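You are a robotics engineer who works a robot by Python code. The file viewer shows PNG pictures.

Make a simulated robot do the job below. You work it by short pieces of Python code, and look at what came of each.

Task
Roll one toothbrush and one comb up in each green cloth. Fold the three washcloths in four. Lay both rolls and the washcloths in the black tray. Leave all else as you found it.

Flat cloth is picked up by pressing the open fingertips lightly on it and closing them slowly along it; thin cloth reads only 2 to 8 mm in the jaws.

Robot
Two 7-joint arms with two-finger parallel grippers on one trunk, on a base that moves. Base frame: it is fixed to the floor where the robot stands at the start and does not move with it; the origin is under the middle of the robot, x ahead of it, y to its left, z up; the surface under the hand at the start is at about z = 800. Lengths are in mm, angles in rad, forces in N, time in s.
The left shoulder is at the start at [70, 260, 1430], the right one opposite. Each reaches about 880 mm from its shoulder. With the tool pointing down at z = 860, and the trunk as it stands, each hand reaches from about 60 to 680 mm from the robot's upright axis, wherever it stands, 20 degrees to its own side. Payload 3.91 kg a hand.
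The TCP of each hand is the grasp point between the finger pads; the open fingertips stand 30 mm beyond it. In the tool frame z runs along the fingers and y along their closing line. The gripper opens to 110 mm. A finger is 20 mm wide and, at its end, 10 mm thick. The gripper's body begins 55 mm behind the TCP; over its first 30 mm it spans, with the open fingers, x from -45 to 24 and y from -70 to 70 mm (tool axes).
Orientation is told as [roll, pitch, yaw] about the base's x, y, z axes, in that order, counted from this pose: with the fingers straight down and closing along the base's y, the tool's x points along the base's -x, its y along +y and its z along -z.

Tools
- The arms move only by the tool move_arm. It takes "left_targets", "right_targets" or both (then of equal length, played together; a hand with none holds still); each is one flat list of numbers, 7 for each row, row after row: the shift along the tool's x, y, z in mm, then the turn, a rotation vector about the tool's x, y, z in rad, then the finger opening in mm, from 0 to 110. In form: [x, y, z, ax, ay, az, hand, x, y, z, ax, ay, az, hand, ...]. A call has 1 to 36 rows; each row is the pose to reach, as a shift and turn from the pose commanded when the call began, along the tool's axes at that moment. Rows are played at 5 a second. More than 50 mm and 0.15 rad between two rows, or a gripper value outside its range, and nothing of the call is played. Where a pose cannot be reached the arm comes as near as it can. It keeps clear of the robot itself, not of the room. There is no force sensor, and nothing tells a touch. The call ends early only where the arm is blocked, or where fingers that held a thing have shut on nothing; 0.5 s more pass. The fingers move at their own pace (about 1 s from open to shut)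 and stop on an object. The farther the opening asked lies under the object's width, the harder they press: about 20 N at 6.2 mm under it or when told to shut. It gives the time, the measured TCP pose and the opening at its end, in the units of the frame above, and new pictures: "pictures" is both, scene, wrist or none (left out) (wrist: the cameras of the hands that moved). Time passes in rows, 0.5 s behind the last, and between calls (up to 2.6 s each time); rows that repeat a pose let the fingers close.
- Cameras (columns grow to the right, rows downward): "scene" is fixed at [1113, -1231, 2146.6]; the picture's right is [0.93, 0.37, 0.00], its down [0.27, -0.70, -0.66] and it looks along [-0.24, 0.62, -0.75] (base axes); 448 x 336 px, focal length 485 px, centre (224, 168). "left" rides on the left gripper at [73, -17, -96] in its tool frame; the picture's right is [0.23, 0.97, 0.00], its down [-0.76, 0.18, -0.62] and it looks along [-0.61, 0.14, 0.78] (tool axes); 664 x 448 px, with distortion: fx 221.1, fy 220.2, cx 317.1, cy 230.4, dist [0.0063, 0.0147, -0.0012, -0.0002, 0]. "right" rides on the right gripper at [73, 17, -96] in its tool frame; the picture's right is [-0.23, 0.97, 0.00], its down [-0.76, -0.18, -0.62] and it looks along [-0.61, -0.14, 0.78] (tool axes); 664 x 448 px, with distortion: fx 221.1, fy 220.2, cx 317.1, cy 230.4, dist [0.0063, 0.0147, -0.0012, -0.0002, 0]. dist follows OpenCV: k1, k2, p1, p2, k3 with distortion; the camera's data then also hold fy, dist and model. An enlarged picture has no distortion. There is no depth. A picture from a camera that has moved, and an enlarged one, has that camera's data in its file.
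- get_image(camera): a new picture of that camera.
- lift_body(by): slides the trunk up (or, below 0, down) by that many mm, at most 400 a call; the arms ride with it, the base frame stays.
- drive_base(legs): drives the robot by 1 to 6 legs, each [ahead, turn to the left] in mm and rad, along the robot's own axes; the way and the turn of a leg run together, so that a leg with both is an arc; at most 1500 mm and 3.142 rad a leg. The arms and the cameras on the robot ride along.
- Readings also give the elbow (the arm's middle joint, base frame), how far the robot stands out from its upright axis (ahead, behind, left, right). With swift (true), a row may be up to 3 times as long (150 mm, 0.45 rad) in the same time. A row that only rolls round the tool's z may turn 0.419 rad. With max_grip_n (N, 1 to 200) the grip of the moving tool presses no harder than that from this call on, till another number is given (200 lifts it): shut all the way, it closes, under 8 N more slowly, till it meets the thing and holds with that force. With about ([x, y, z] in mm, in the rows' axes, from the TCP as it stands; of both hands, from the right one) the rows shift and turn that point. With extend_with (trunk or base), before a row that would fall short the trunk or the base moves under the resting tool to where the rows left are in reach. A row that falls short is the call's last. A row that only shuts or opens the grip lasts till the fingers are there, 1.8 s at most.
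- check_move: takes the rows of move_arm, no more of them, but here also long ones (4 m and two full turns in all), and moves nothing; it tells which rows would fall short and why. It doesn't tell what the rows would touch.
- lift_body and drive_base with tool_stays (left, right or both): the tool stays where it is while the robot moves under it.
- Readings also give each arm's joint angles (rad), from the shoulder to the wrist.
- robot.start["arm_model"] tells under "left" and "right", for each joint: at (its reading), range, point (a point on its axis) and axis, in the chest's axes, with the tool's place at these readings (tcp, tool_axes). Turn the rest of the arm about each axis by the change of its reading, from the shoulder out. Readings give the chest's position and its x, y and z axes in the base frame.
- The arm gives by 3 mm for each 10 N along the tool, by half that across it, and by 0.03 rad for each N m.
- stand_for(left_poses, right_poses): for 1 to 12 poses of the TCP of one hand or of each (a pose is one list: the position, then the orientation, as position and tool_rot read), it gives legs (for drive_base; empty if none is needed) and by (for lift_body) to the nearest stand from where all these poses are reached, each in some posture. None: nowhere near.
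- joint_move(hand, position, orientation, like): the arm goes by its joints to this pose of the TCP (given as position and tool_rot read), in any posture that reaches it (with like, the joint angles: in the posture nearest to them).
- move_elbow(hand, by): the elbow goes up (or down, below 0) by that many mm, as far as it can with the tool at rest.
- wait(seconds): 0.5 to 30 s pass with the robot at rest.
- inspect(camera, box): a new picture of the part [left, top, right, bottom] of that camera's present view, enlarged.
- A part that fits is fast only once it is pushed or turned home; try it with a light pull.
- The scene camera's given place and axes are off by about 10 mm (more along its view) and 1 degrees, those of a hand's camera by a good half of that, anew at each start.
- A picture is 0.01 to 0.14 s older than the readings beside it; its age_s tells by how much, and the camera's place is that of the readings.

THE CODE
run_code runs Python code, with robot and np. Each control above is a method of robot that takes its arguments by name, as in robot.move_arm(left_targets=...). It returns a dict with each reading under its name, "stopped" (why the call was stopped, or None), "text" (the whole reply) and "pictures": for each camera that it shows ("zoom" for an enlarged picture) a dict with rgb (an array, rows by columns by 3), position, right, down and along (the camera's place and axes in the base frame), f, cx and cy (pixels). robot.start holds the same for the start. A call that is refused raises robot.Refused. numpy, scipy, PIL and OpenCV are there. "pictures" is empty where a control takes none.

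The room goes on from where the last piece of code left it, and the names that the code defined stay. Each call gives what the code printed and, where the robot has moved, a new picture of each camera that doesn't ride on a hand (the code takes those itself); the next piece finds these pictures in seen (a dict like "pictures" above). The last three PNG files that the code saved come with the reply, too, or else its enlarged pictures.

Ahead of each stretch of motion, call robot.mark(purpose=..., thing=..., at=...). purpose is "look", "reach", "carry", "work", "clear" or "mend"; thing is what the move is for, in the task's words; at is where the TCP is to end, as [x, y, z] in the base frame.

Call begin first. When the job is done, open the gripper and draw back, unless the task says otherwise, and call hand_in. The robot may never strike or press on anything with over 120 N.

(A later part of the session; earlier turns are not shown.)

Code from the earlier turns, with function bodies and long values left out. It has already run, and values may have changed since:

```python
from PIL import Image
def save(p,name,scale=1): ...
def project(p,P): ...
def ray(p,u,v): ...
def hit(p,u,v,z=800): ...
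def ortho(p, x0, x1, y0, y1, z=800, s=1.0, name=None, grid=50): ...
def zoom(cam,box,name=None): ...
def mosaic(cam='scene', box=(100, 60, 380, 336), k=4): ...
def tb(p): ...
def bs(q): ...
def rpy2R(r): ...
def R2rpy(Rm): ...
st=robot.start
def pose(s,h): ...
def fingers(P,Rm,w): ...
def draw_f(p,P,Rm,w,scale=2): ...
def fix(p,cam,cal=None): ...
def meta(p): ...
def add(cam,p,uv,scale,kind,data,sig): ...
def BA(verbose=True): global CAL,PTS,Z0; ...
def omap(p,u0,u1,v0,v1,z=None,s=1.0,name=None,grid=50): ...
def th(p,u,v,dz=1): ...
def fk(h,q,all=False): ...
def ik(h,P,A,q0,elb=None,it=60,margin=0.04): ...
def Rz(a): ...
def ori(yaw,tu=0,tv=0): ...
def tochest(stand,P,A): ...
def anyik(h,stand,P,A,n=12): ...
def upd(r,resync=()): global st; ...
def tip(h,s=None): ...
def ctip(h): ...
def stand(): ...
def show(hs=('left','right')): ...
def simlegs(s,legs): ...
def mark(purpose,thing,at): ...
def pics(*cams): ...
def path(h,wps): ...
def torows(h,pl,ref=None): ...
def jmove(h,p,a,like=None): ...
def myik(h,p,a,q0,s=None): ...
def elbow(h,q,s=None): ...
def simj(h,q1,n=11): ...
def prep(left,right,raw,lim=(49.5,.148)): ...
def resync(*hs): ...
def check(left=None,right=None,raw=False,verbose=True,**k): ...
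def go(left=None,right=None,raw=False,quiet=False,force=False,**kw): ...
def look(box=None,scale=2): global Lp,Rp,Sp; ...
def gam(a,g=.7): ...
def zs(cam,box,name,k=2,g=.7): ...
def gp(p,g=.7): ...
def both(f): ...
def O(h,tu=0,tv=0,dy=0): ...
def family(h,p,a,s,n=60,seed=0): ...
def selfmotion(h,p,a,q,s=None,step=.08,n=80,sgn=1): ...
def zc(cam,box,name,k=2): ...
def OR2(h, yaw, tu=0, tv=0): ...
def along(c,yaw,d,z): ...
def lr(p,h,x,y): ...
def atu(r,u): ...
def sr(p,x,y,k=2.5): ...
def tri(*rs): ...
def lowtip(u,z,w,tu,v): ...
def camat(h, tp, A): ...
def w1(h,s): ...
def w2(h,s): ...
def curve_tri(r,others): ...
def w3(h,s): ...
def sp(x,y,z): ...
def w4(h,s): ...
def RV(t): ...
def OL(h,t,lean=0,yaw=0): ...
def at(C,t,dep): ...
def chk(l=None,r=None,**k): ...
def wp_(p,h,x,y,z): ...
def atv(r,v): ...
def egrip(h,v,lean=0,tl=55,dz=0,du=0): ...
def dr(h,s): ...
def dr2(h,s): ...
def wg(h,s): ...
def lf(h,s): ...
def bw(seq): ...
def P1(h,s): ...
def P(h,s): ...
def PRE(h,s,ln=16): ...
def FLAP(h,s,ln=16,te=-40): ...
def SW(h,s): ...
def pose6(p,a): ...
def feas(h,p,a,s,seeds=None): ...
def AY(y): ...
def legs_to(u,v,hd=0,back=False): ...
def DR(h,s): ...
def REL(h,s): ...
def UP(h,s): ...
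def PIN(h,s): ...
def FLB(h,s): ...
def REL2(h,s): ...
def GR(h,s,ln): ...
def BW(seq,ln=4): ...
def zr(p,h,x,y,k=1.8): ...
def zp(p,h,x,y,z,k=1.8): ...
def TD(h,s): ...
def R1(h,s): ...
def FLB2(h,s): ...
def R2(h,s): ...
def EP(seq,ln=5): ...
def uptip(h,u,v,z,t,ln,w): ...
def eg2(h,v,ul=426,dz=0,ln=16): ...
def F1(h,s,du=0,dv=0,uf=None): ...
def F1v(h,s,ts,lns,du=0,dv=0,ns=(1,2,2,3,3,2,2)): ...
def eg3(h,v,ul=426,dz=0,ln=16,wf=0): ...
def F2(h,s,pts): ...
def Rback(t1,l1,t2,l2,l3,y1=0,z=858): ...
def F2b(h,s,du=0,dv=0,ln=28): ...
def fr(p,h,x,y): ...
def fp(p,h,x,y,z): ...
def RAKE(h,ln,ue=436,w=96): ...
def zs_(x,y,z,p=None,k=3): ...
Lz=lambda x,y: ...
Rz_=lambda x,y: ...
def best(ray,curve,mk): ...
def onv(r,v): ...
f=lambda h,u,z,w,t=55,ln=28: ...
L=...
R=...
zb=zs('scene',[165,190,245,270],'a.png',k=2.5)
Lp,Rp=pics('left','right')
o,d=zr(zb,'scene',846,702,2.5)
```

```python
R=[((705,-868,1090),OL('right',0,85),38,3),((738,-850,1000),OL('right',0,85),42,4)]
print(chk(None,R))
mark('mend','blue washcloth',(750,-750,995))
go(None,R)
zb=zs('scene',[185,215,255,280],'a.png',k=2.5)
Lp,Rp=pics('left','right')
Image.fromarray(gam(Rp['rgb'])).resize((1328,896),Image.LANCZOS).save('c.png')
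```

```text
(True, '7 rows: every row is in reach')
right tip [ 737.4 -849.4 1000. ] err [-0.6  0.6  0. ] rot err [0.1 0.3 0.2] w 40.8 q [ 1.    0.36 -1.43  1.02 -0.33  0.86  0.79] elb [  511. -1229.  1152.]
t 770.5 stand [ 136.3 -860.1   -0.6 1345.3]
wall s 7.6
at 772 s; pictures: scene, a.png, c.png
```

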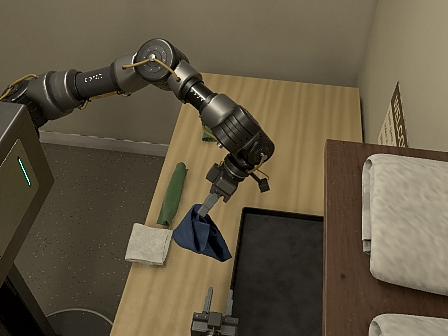

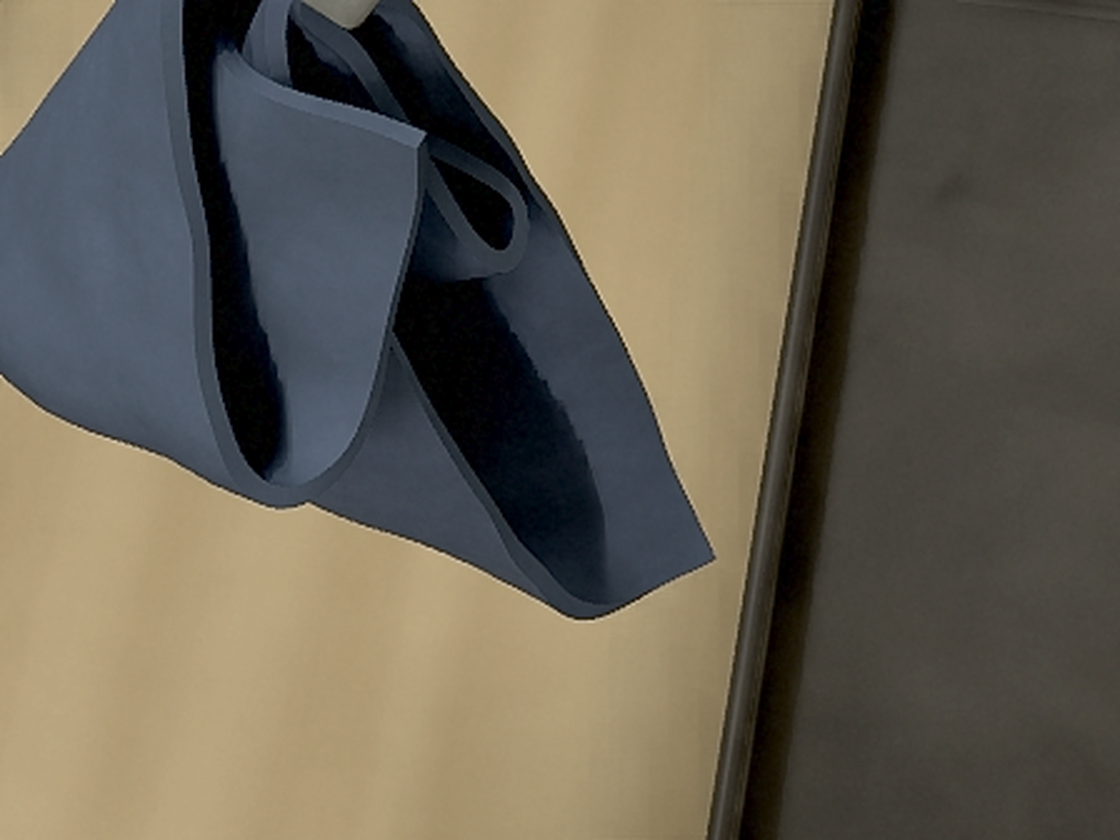

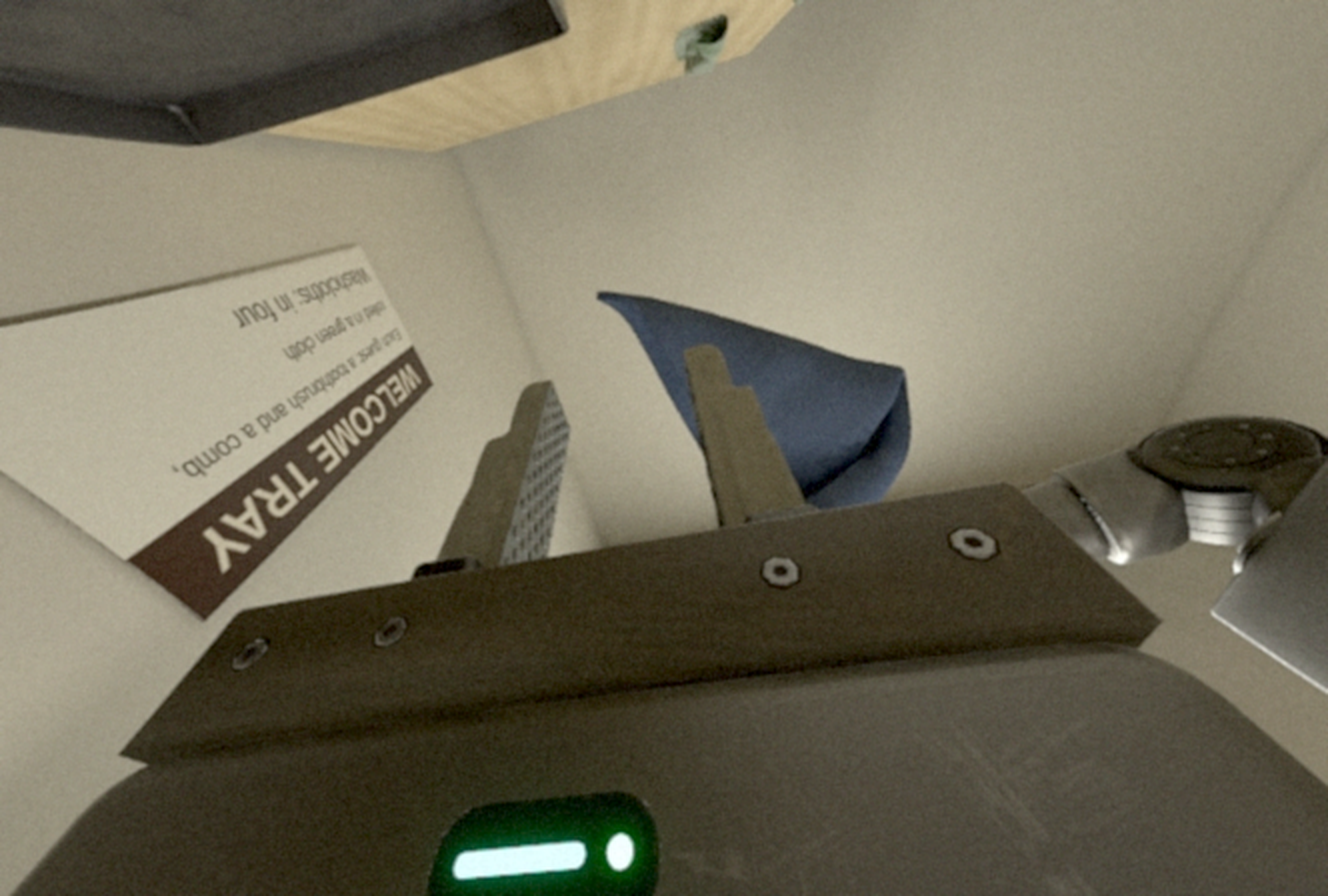

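```python
zr_=zs('right',[280,120,380,230],'c.png',k=2)
print('L1',tri(zr(zb,'scene',714,557,2.5),fr(Rp,'right',598,295)))
for a in ((580,615),(500,540),(650,590),(660,440)):
    for b in ((625,312),(640,335),(660,375),(685,420),(640,296),(680,305)):
        t=tri(zr(zb,'scene',*a,2.5),fr(Rp,'right',*b)); 
        if t[1][0]<2.5: print(a,b,t)
```

```text
L1 (array([ 752.3, -743.9,  990.8]), [1.3, 1.3])
(580, 615) (640, 335) (array([ 730.8, -772.5, 1007.6]), [2.0, 2.0])
(580, 615) (660, 375) (array([ 728.8, -782.6, 1025. ]), [1.4, 1.4])
(580, 615) (640, 296) (array([ 728.4, -763.3,  992.2]), [0.9, 0.9])
(500, 540) (680, 305) (array([ 710.2, -754.2, 1003. ]), [1.2, 1.2])
(650, 590) (625, 312) (array([ 740.1, -758.6,  998.6]), [1.7, 1.7])
(660, 440) (625, 312) (array([ 740.2, -727. , 1006.6]), [0.8, 0.8])
at 772 s; pictures: c.png
```

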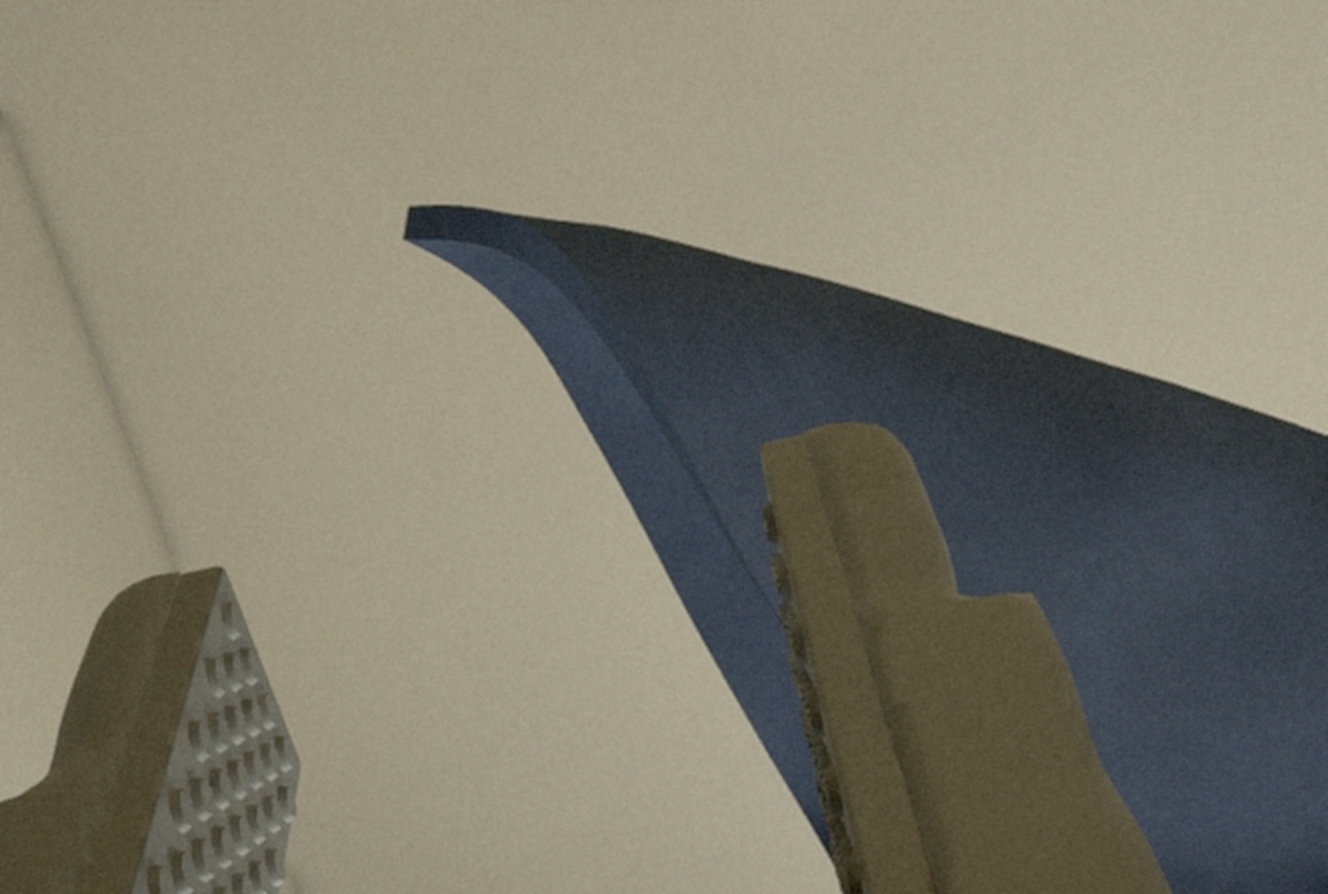

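```python
print(st["left joints allow a turn about the tool's z of"],robot.start['arm_model']['left']['range'])
for yl in (-120,-135,-150,-170):
    for p in ((675,-760,1200),(620,-740,1200)):
        print(yl,p,chk([(p,OL('left',25,30,yl),0,12)],None)[1][:90].replace('\n',' '))
for (t,ln,y) in ((48,90,0),(60,100,20),(75,110,35),(60,110,35),(45,100,35),(75,100,45)):
    for p in ((680,-810,1000),(640,-790,1000)):
        print((t,ln,y),p,chk(None,[(p,OL('right',t,ln,y),40,12)])[1][:90].replace('\n',' '))
```

```text
Traceback (most recent call last):
  File "code352", line 1, in <module>
    print(st["left joints allow a turn about the tool's z of"],robot.start['arm_model']['left']['range'])
          ~~^^^^^^^^^^^^^^^^^^^^^^^^^^^^^^^^^^^^^^^^^^^^^^^^^^
KeyError: "left joints allow a turn about the tool's z of"
at 772 s; pictures: none, as the robot has not moved
```

```python
print(robot.start['arm_model']['left']['range'])
for yl in (-120,-135,-150,-170):
    for p in ((675,-760,1200),(620,-740,1200)):
        print(yl,p,chk([(p,OL('left',25,30,yl),0,12)],None)[1][:110].replace('\n',' '))
for (t,ln,y) in ((48,90,0),(60,100,20),(75,110,35),(60,110,35),(45,100,35),(75,100,45)):
    for p in ((680,-810,1000),(640,-790,1000)):
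        print((t,ln,y),p,chk(None,[(p,OL('right',t,ln,y),40,12)])[1][:110].replace('\n',' '))
```

```text
[[-1.15192, 2.96706], [-0.40143, 2.56563], [-2.56563, 2.56563], [0.03491, 2.51327], [-1.46608, 1.46608], [-2.00713, 2.00713], [-3.00197, 3.00197]]
-120 (675, -760, 1200) 12 rows: left hand would fall short: row 8, 9, 10, 11, 12 (row 8: joint 3 at its end (1 is at the shoulder); s
-120 (620, -740, 1200) 12 rows: every row is in reach
-135 (675, -760, 1200) 12 rows: left hand would fall short: row 5, 6, 7, 8, 9, 10, 11, 12 (row 5: joint 3 at its end (1 is at the sho
-135 (620, -740, 1200) 12 rows: left hand would fall short: row 8, 9, 10, 11, 12 (row 8: joint 3 at its end (1 is at the shoulder); s
-150 (675, -760, 1200) 12 rows: left hand would fall short: row 4, 5, 6, 7, 8, 9, 10, 11, 12 (row 4: joint 3 at its end (1 is at the 
-150 (620, -740, 1200) 12 rows: left hand would fall short: row 5, 6, 7, 8, 9, 10, 11, 12 (row 5: joint 3 at its end (1 is at the sho
-170 (675, -760, 1200) 12 rows: left hand would fall short: row 3, 4, 5, 6, 7, 8, 9, 10, 11, 12 (row 3: joint 3 at its end (1 is at t
-170 (620, -740, 1200) 12 rows: left hand would fall short: row 4, 5, 6, 7, 8, 9, 10, 11, 12 (row 4: joint 3 at its end (1 is at the 
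(48, 90, 0) (680, -810, 1000) 12 rows: every row is in reach
(48, 90, 0) (640, -790, 1000) 12 rows: every row is in reach
(60, 100, 20) (680, -810, 1000) 12 rows: right hand would fall short: row 12 (row 12: the arm is stretched; short by 4.0 mm and 0.087 rad; the
(60, 100, 20) (640, -790, 1000) 12 rows: every row is in reach
(75, 110, 35) (680, -810, 1000) 12 rows: right hand would fall short: row 5, 6, 7, 8, 9, 10, 11, 12 (row 5: the arm is stretched; short by 3.0
(75, 110, 35) (640, -790, 1000) 12 rows: right hand would fall short: row 6, 7, 8, 9, 10, 11, 12 (row 6: the arm is stretched; short by 7.0 mm
(60, 110, 35) (680, -810, 1000) 12 rows: right hand would fall short: row 5, 6, 7, 8, 9, 10, 11, 12 (row 5: the arm is stretched; short by 2.0
(60, 110, 35) (640, -790, 1000) 12 rows: right hand would fall short: row 6, 7, 8, 9, 10, 11, 12 (row 6: the arm is stretched; short by 3.0 mm
(45, 100, 35) (680, -810, 1000) 12 rows: right hand would fall short: row 7, 8, 9, 10, 11, 12 (row 7: the arm is stretched; short by 4.0 mm an
(45, 100, 35) (640, -790, 1000) 12 rows: right hand would fall short: row 9, 10, 11, 12 (row 9: the arm is stretched; short by 4.0 mm and 0.05
(75, 100, 45) (680, -810, 1000) 12 rows: right hand would fall short: row 5, 6, 7, 8, 9, 10, 11, 12 (row 5: the arm is stretched; short by 3.0
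(75, 100, 45) (640, -790, 1000) 12 rows: right hand would fall short: row 6, 7, 8, 9, 10, 11, 12 (row 6: the arm is stretched; short by 6.0 mm
at 772 s; pictures: scene
```

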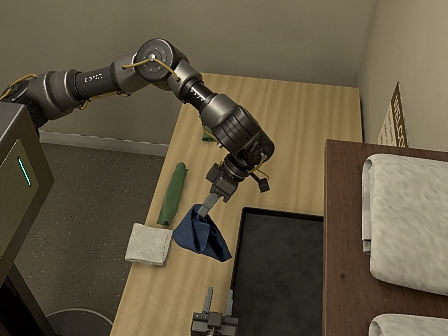

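```python
L=[((680,-755,1200),O('left',-18,-16,-130),0,7),((685,-745,1200),O('left',-4,-8,-172),0,8),((685,-745,1200),O('left',-3,-7,-175),0,2)]
R=[((720,-885,1030),OL('right',0,82),42,7),((690,-905,1070),OL('right',0,80),42,8),((690,-905,1072),OL('right',0,80),42,2)]
print(chk(L,R))
go(L,R)
zb=zs('scene',[165,200,255,290],'a.png',k=2.5)
Lp,Rp=pics('left','right')
Image.fromarray(gam(Lp['rgb'])).resize((1328,896),Image.LANCZOS).save('b.png')
Image.fromarray(gam(Rp['rgb'])).resize((1328,896),Image.LANCZOS).save('c.png')
```

```text
(True, '17 rows: every row is in reach')
left tip [ 684.6 -743.9 1199.9] err [-0.4  1.1 -0.1] rot err [-0.1  0.3  0.1] w 3.9 q [ 2.23  0.23 -2.24  1.62 -0.9   0.69 -1.62] elb [ 517. -541. 1558.]
right tip [ 689.  -905.  1072.4] err [-1.  -0.   0.4] rot err [-0.2  0.1 -0.1] w 40.8 q [ 1.05  0.66 -1.37  1.53 -0.4   0.61  0.93] elb [  481. -1331.  1194.]
t 775.4 stand [ 135.9 -860.7   -0.6 1345.1]
wall s 17.3
at 776 s; pictures: scene, a.png, b.png, c.png
```

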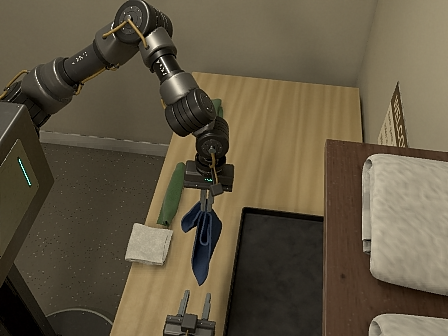

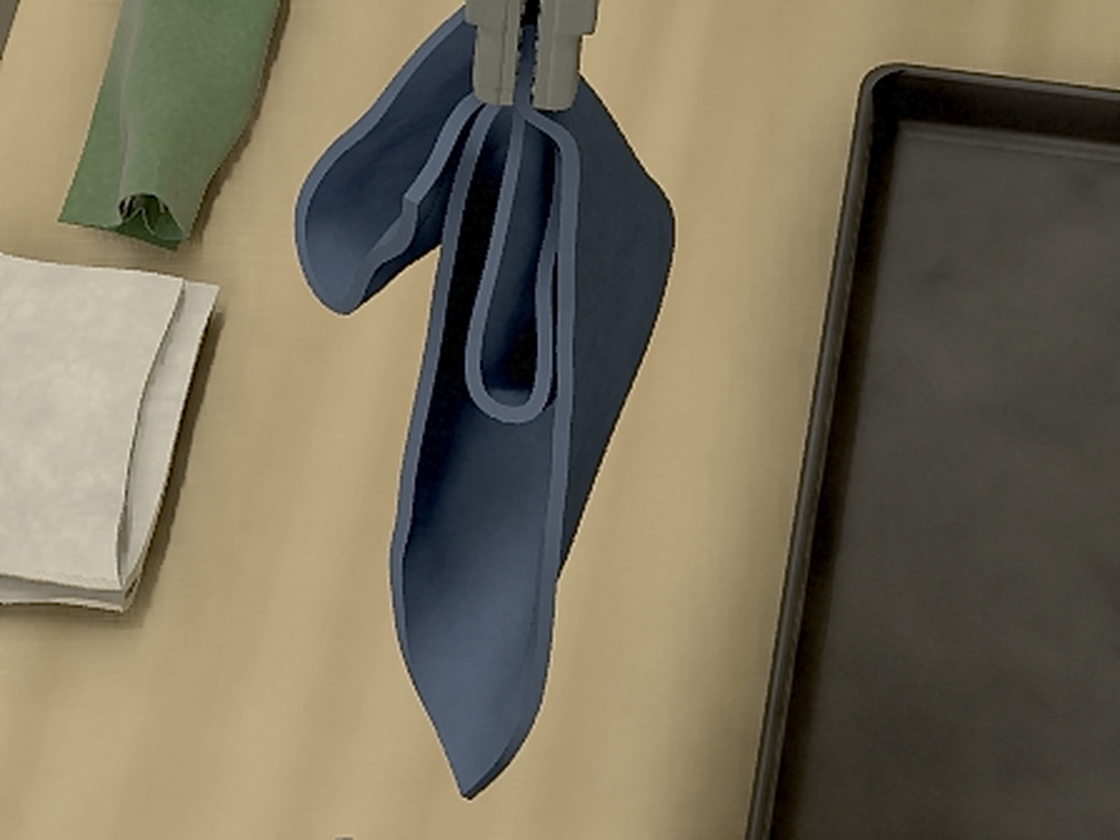

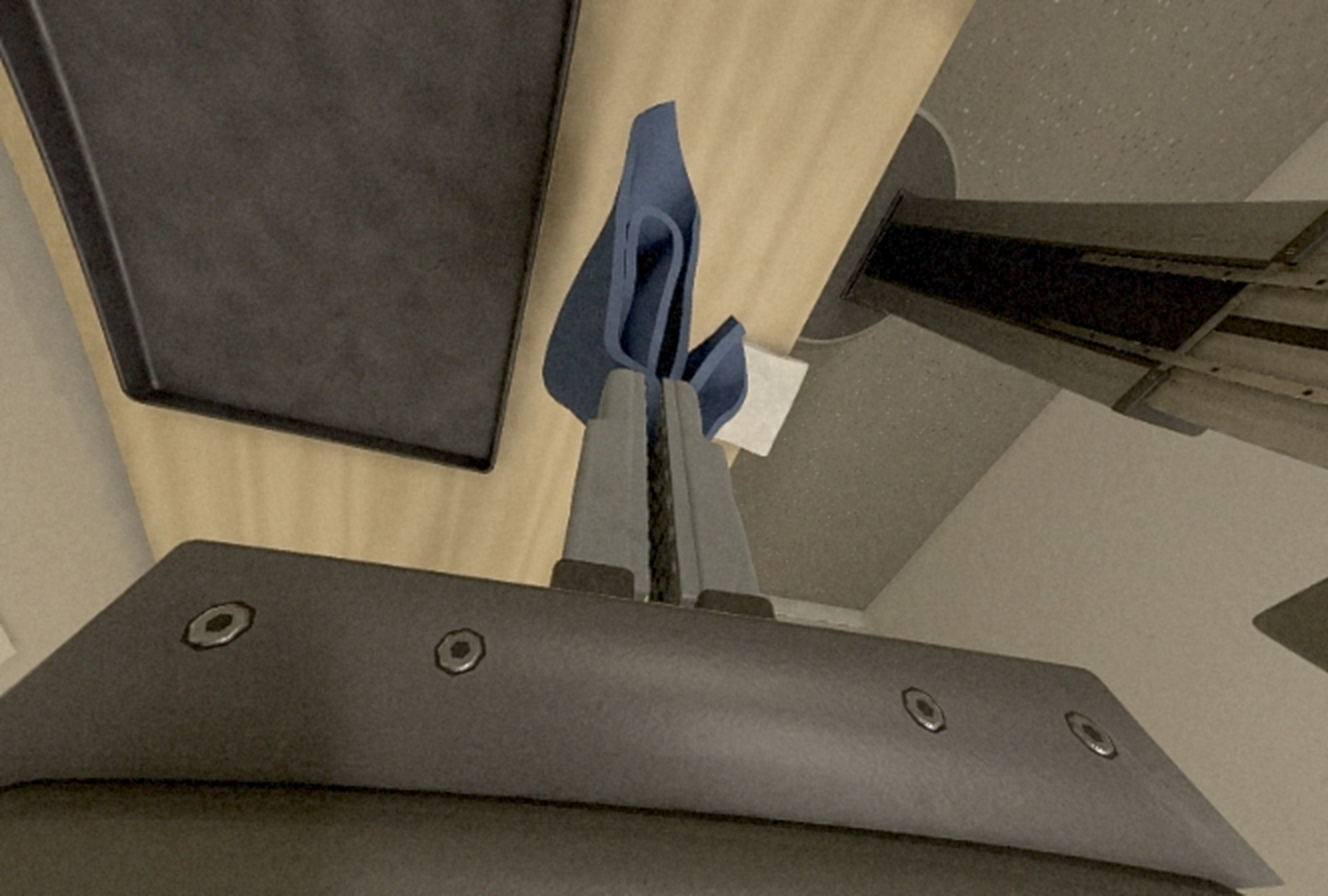

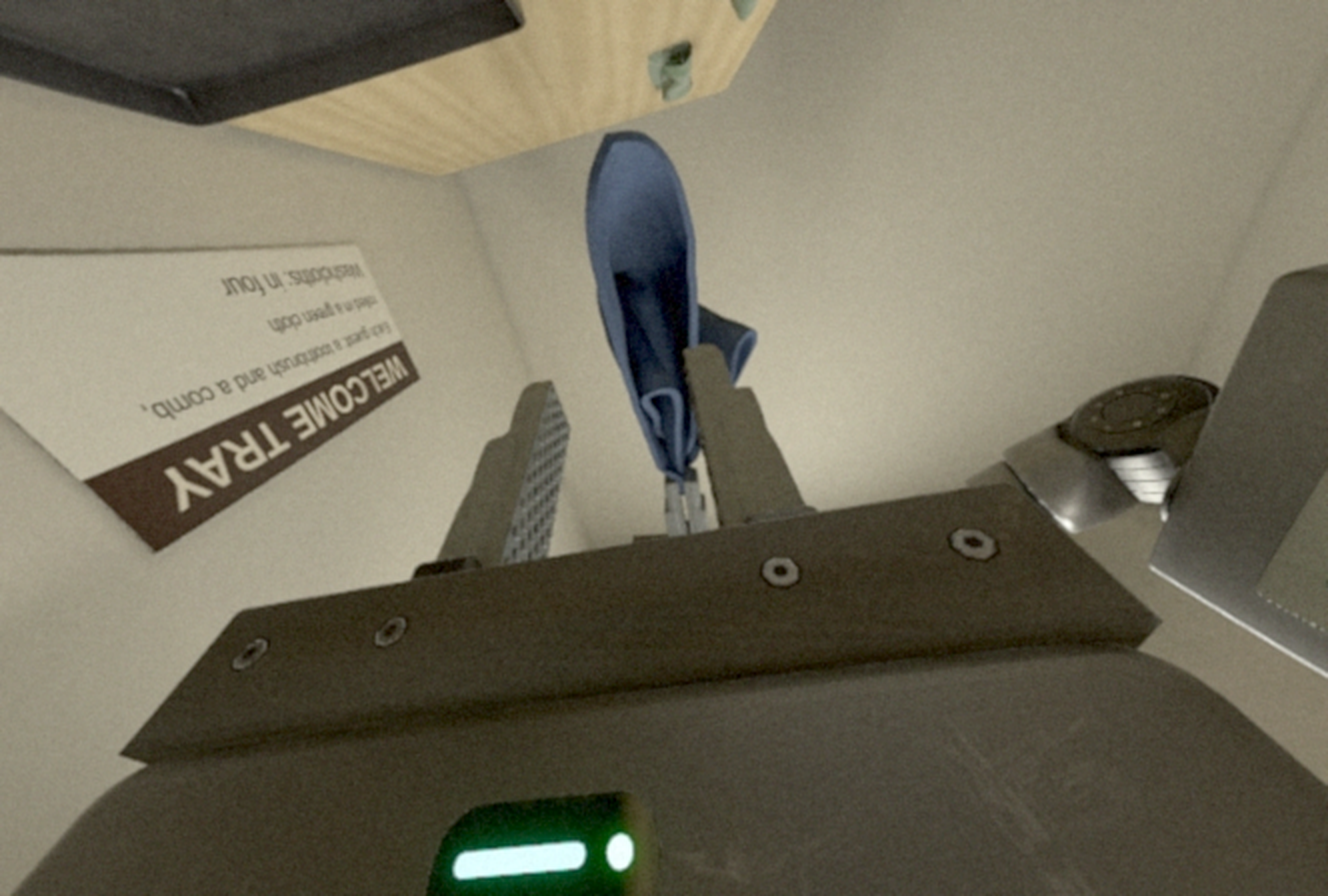

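```python
zl=zs('left',[290,130,400,225],'b.png',k=2)
zb2=zs('scene',[185,200,220,240],'a.png',k=2.5)
print('L1',tri(zr(zb,'scene',468,797,2.5),fr(Lp,'left',672,102),fr(Rp,'right',610,135)))
print('L3',tri(zr(zb,'scene',411,200,2.5),fr(Lp,'left',735,320)))
print('loop',tri(zr(zb,'scene',515,415,2.5),fr(Lp,'left',652,210),fr(Rp,'right',660,392)))
print('fold',tri(zr(zb,'scene',345,312,2.5),fr(Rp,'right',753,335)))
```

```text
L1 (array([ 681.1, -842.2,  997.2]), [1.2, 1.1, 2.3])
L3 (array([ 660.5, -769.2, 1176.8]), [1.6, 1.6])
loop (array([ 687.7, -790.1, 1114.3]), [1.4, 2.8, 4.2])
fold (array([ 628.3, -756.8, 1101.6]), [7.0, 7.0])
at 776 s; pictures: b.png, a.png
```

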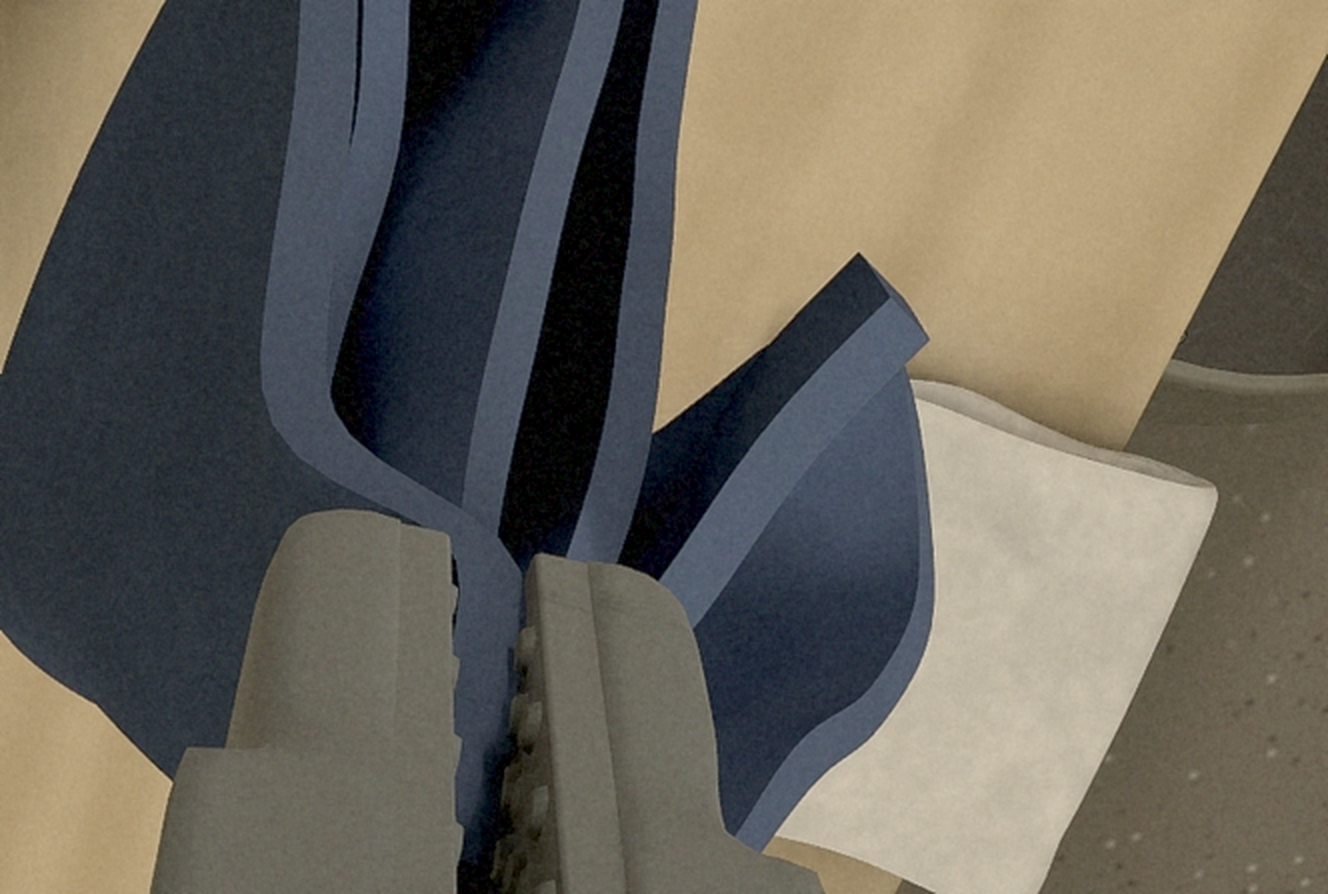

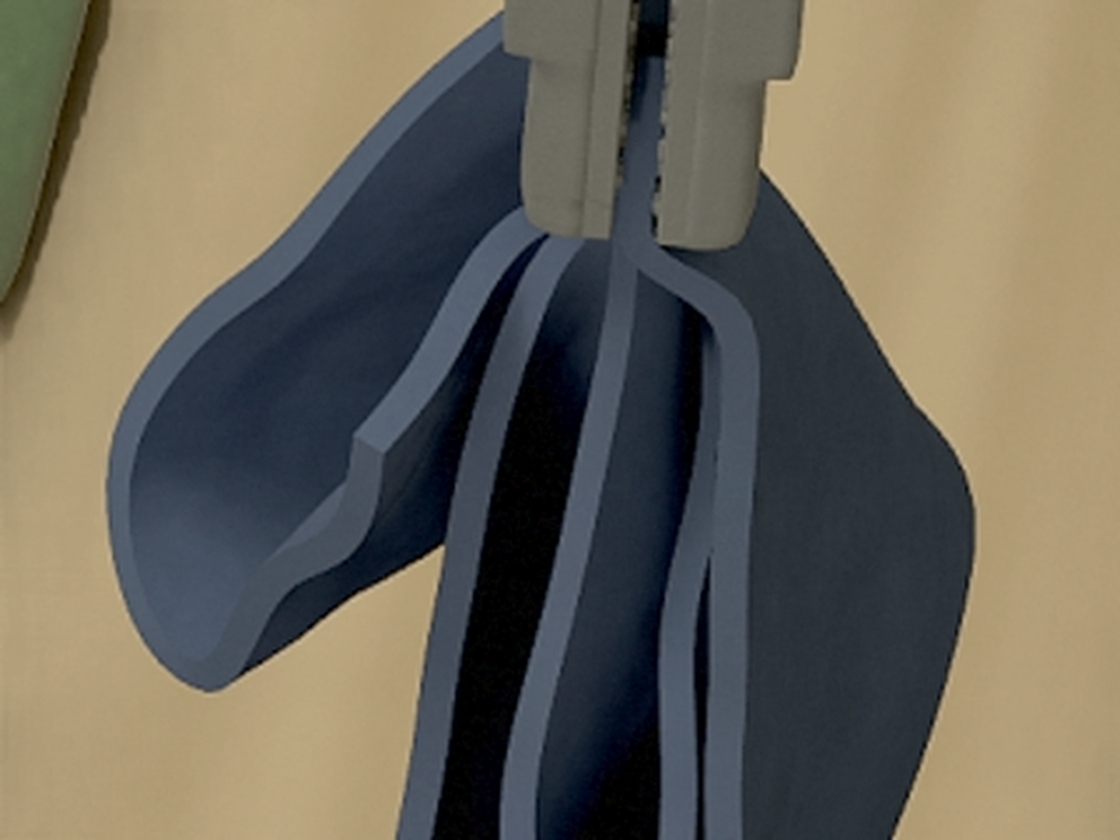

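```python
A=OL('right',80,98)
R=[((682,-885,1008),OL('right',72,96),42,10),((683,-820,1009),A,42,4),((683,-820,1008),A,16,2),((683,-820,1008),A,0,2),((683,-820,1008),A,0,2)]
print(chk(None,R))
mark('mend','blue washcloth',(683,-820,1008))
go(None,R,max_grip_n=16)
zb=zs('scene',[165,230,255,320],'a.png',k=2.5)
Lp,Rp=pics('left','right')
Image.fromarray(gam(Rp['rgb'])).resize((1328,896),Image.LANCZOS).save('c.png')
```

```text
(True, '23 rows: every row is in reach')
right tip [ 682.5 -820.1 1007.8] err [-0.5 -0.1 -0.2] rot err [-0.   0.2  0.1] w 3.1 q [ 1.02  0.35 -1.66  1.1   0.04  0.96 -0.38] elb [  512. -1225.  1150.]
t 781.6 stand [ 136.  -860.6   -0.6 1345.1]
wall s 16.5
at 782 s; pictures: scene, a.png, c.png
```

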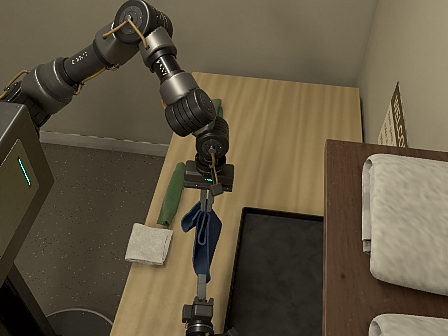

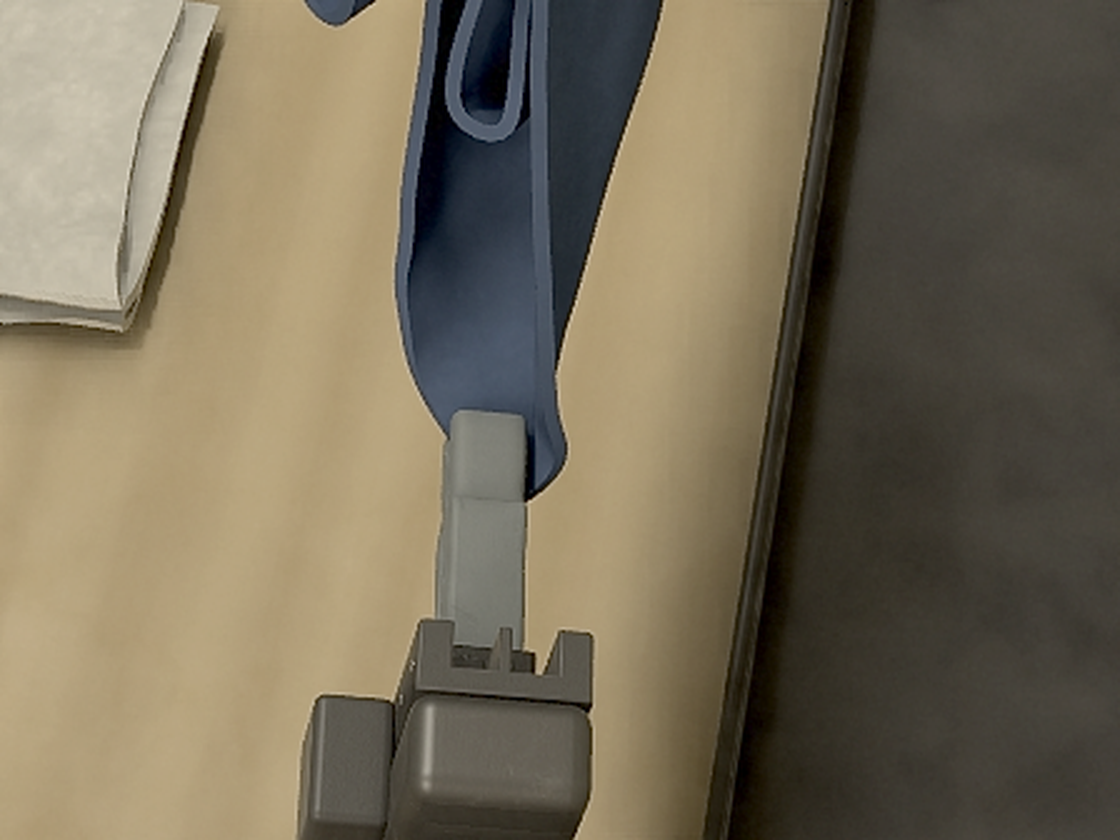

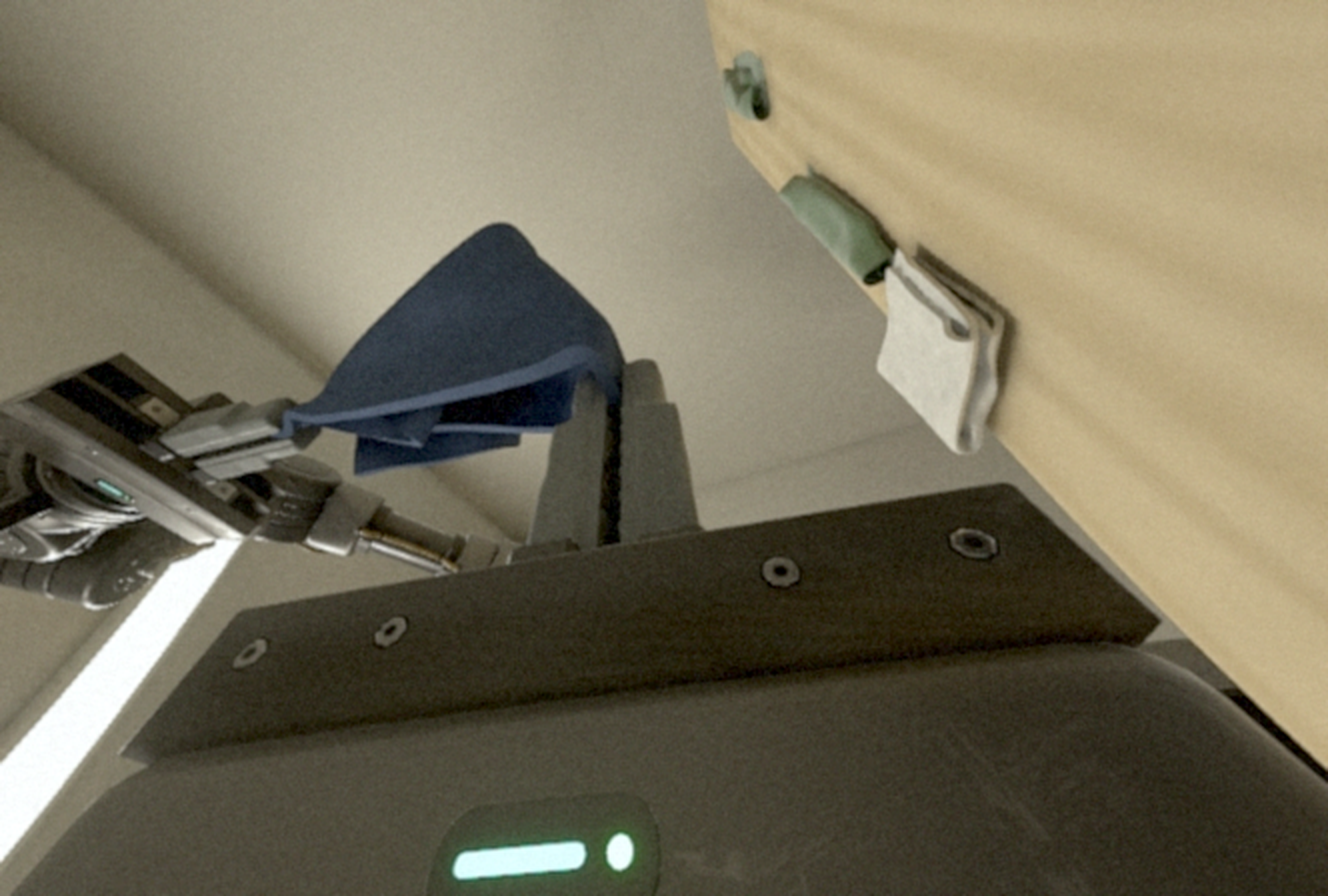

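```python
R=[((682,-870,1080),OL('right',58,76),0,5),((682,-885,1150),OL('right',38,50),0,5),((682,-875,1205),OL('right',25,30),0,5),((682,-875,1205),OL('right',25,30),0,3),((682,-875,1205),OL('right',25,30),0,4)]
L=[((685,-715,1185),O('left',-3,-7,-172),0,5),((685,-705,1140),O('left',-3,-10,-168),0,5),((685,-715,1090),O('left',-3,-14,-162),0,5),((685,-715,1090),O('left',-3,-14,-162),34,3),((685,-670,1120),O('left',-3,-18,-135),40,4)]
print(chk(L,R))
go(L,R)
zb=zs('scene',[150,200,270,335],'a.png',k=2.5)
Lp,Rp=pics('left','right')
Image.fromarray(gam(Lp['rgb'])).resize((1328,896),Image.LANCZOS).save('b.png')
Image.fromarray(gam(Rp['rgb'])).resize((1328,896),Image.LANCZOS).save('c.png')
```

```text
(True, '24 rows: every row is in reach')
left tip [ 684.6 -669.6 1120.1] err [-0.4  0.4  0.1] rot err [ 0.1 -0.1  0. ] w 41.1 q [ 1.99  0.57 -2.12  1.71 -0.93  0.48 -1.14] elb [ 520. -422. 1467.]
right tip [ 681.7 -874.6 1204.8] err [-0.3  0.4 -0.2] rot err [ 0.2 -0.1  0. ] w 2.9 q [ 1.81  0.44 -1.56  1.99 -1.04 -0.15  1.45] elb [  548. -1256.  1430.]
t 788.6 stand [ 136.  -860.4   -0.6 1345.6]
wall s 21.4
at 791 s; pictures: scene, a.png, b.png, c.png
```

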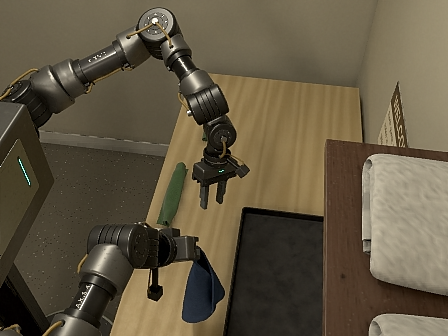

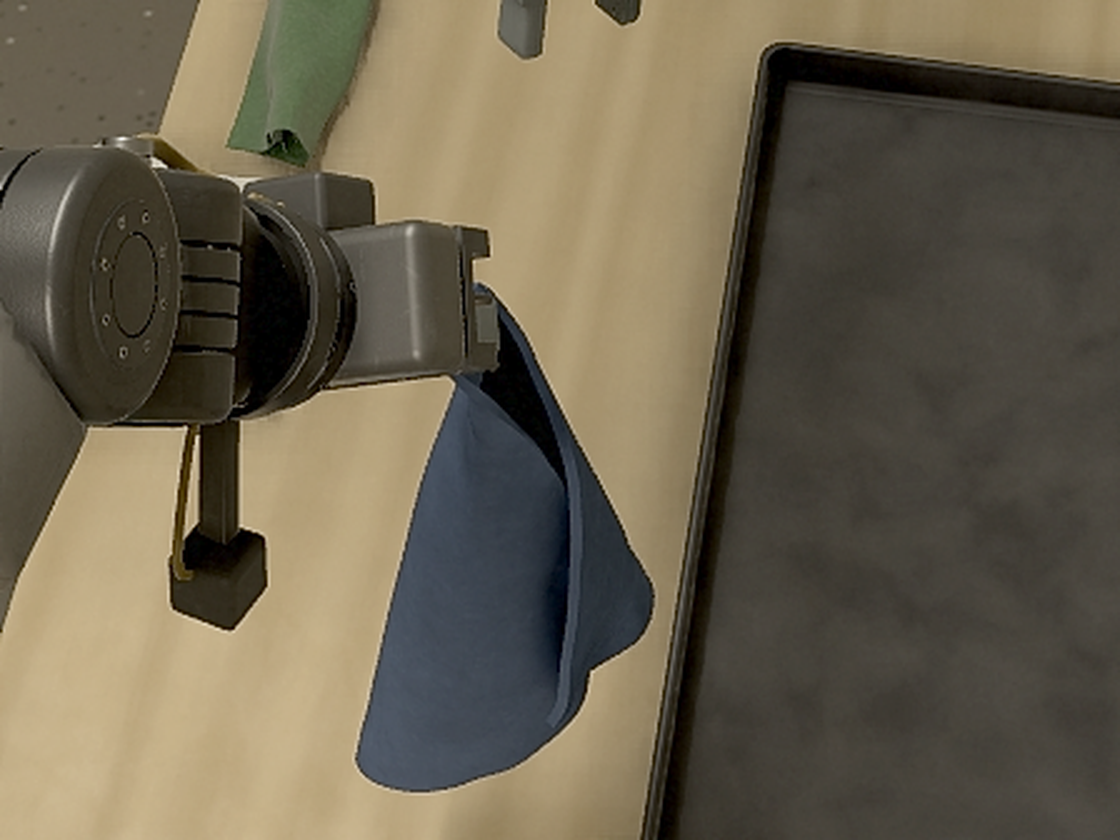

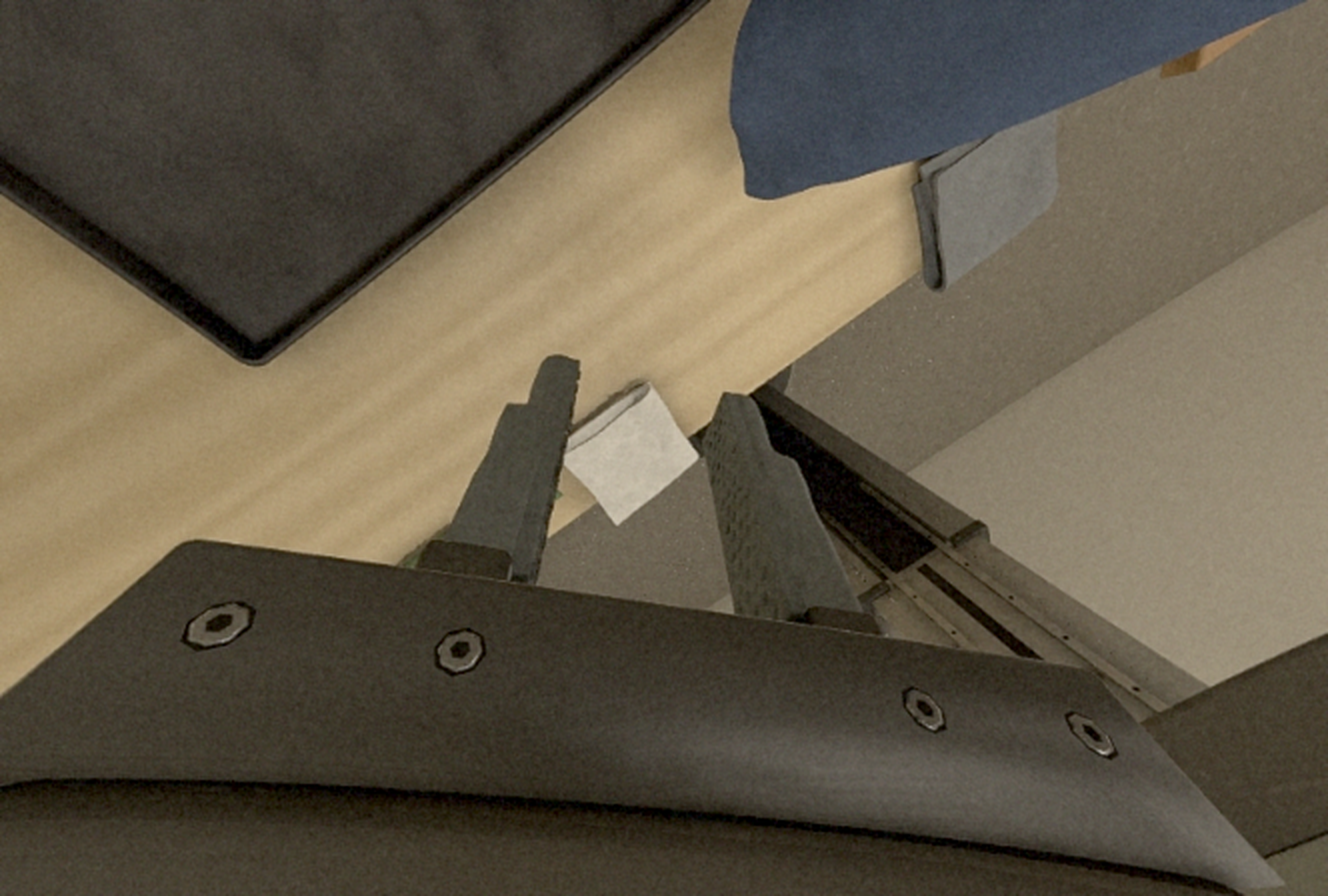

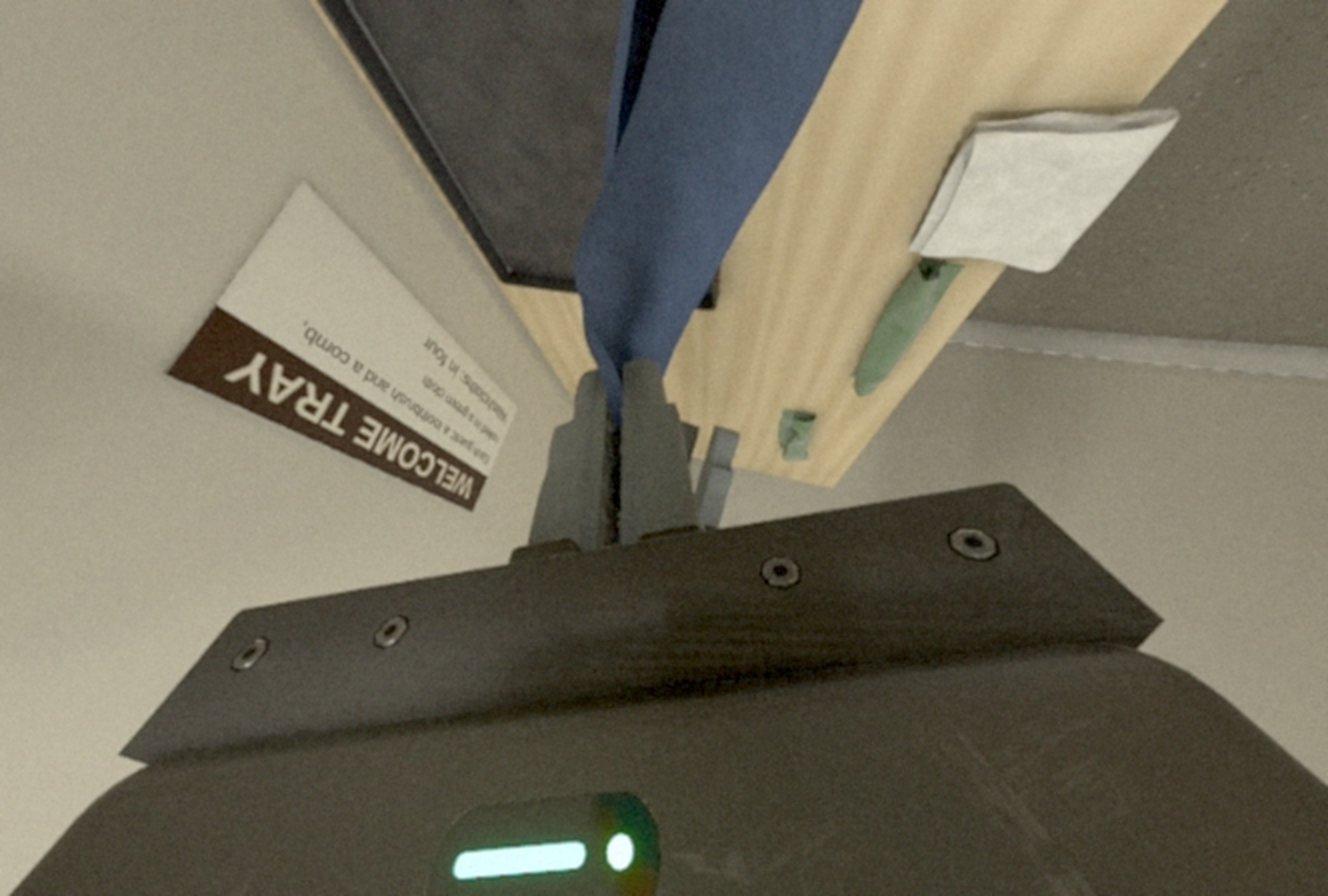

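```python
L=[((685,-665,1070),O('left',0,-35,-70),44,8),((690,-690,990),OL('left',0,68,-10),46,9),((690,-705,965),OL('left',0,74),46,3)]
print(chk(L,None))
go(L,None)
zb=zs('scene',[175,270,235,330],'a.png',k=2.5)
Lp,Rp=pics('left','right')
Image.fromarray(gam(Lp['rgb'])).resize((1328,896),Image.LANCZOS).save('b.png')
zl=zs('left',[250,100,400,280],'c.png',k=2)
```

```text
(True, '23 rows: every row is in reach')
left tip [ 689.6 -704.   965. ] err [-0.4  1.   0. ] rot err [0.  0.2 0.1] w 47.1 q [ 0.96  0.74 -1.41  1.25 -0.56  0.84  0.62] elb [ 460. -370. 1180.]
t 799.4 stand [ 135.7 -860.2   -0.6 1346. ]
wall s 17.0
at 799 s; pictures: scene, a.png, b.png, c.png
```

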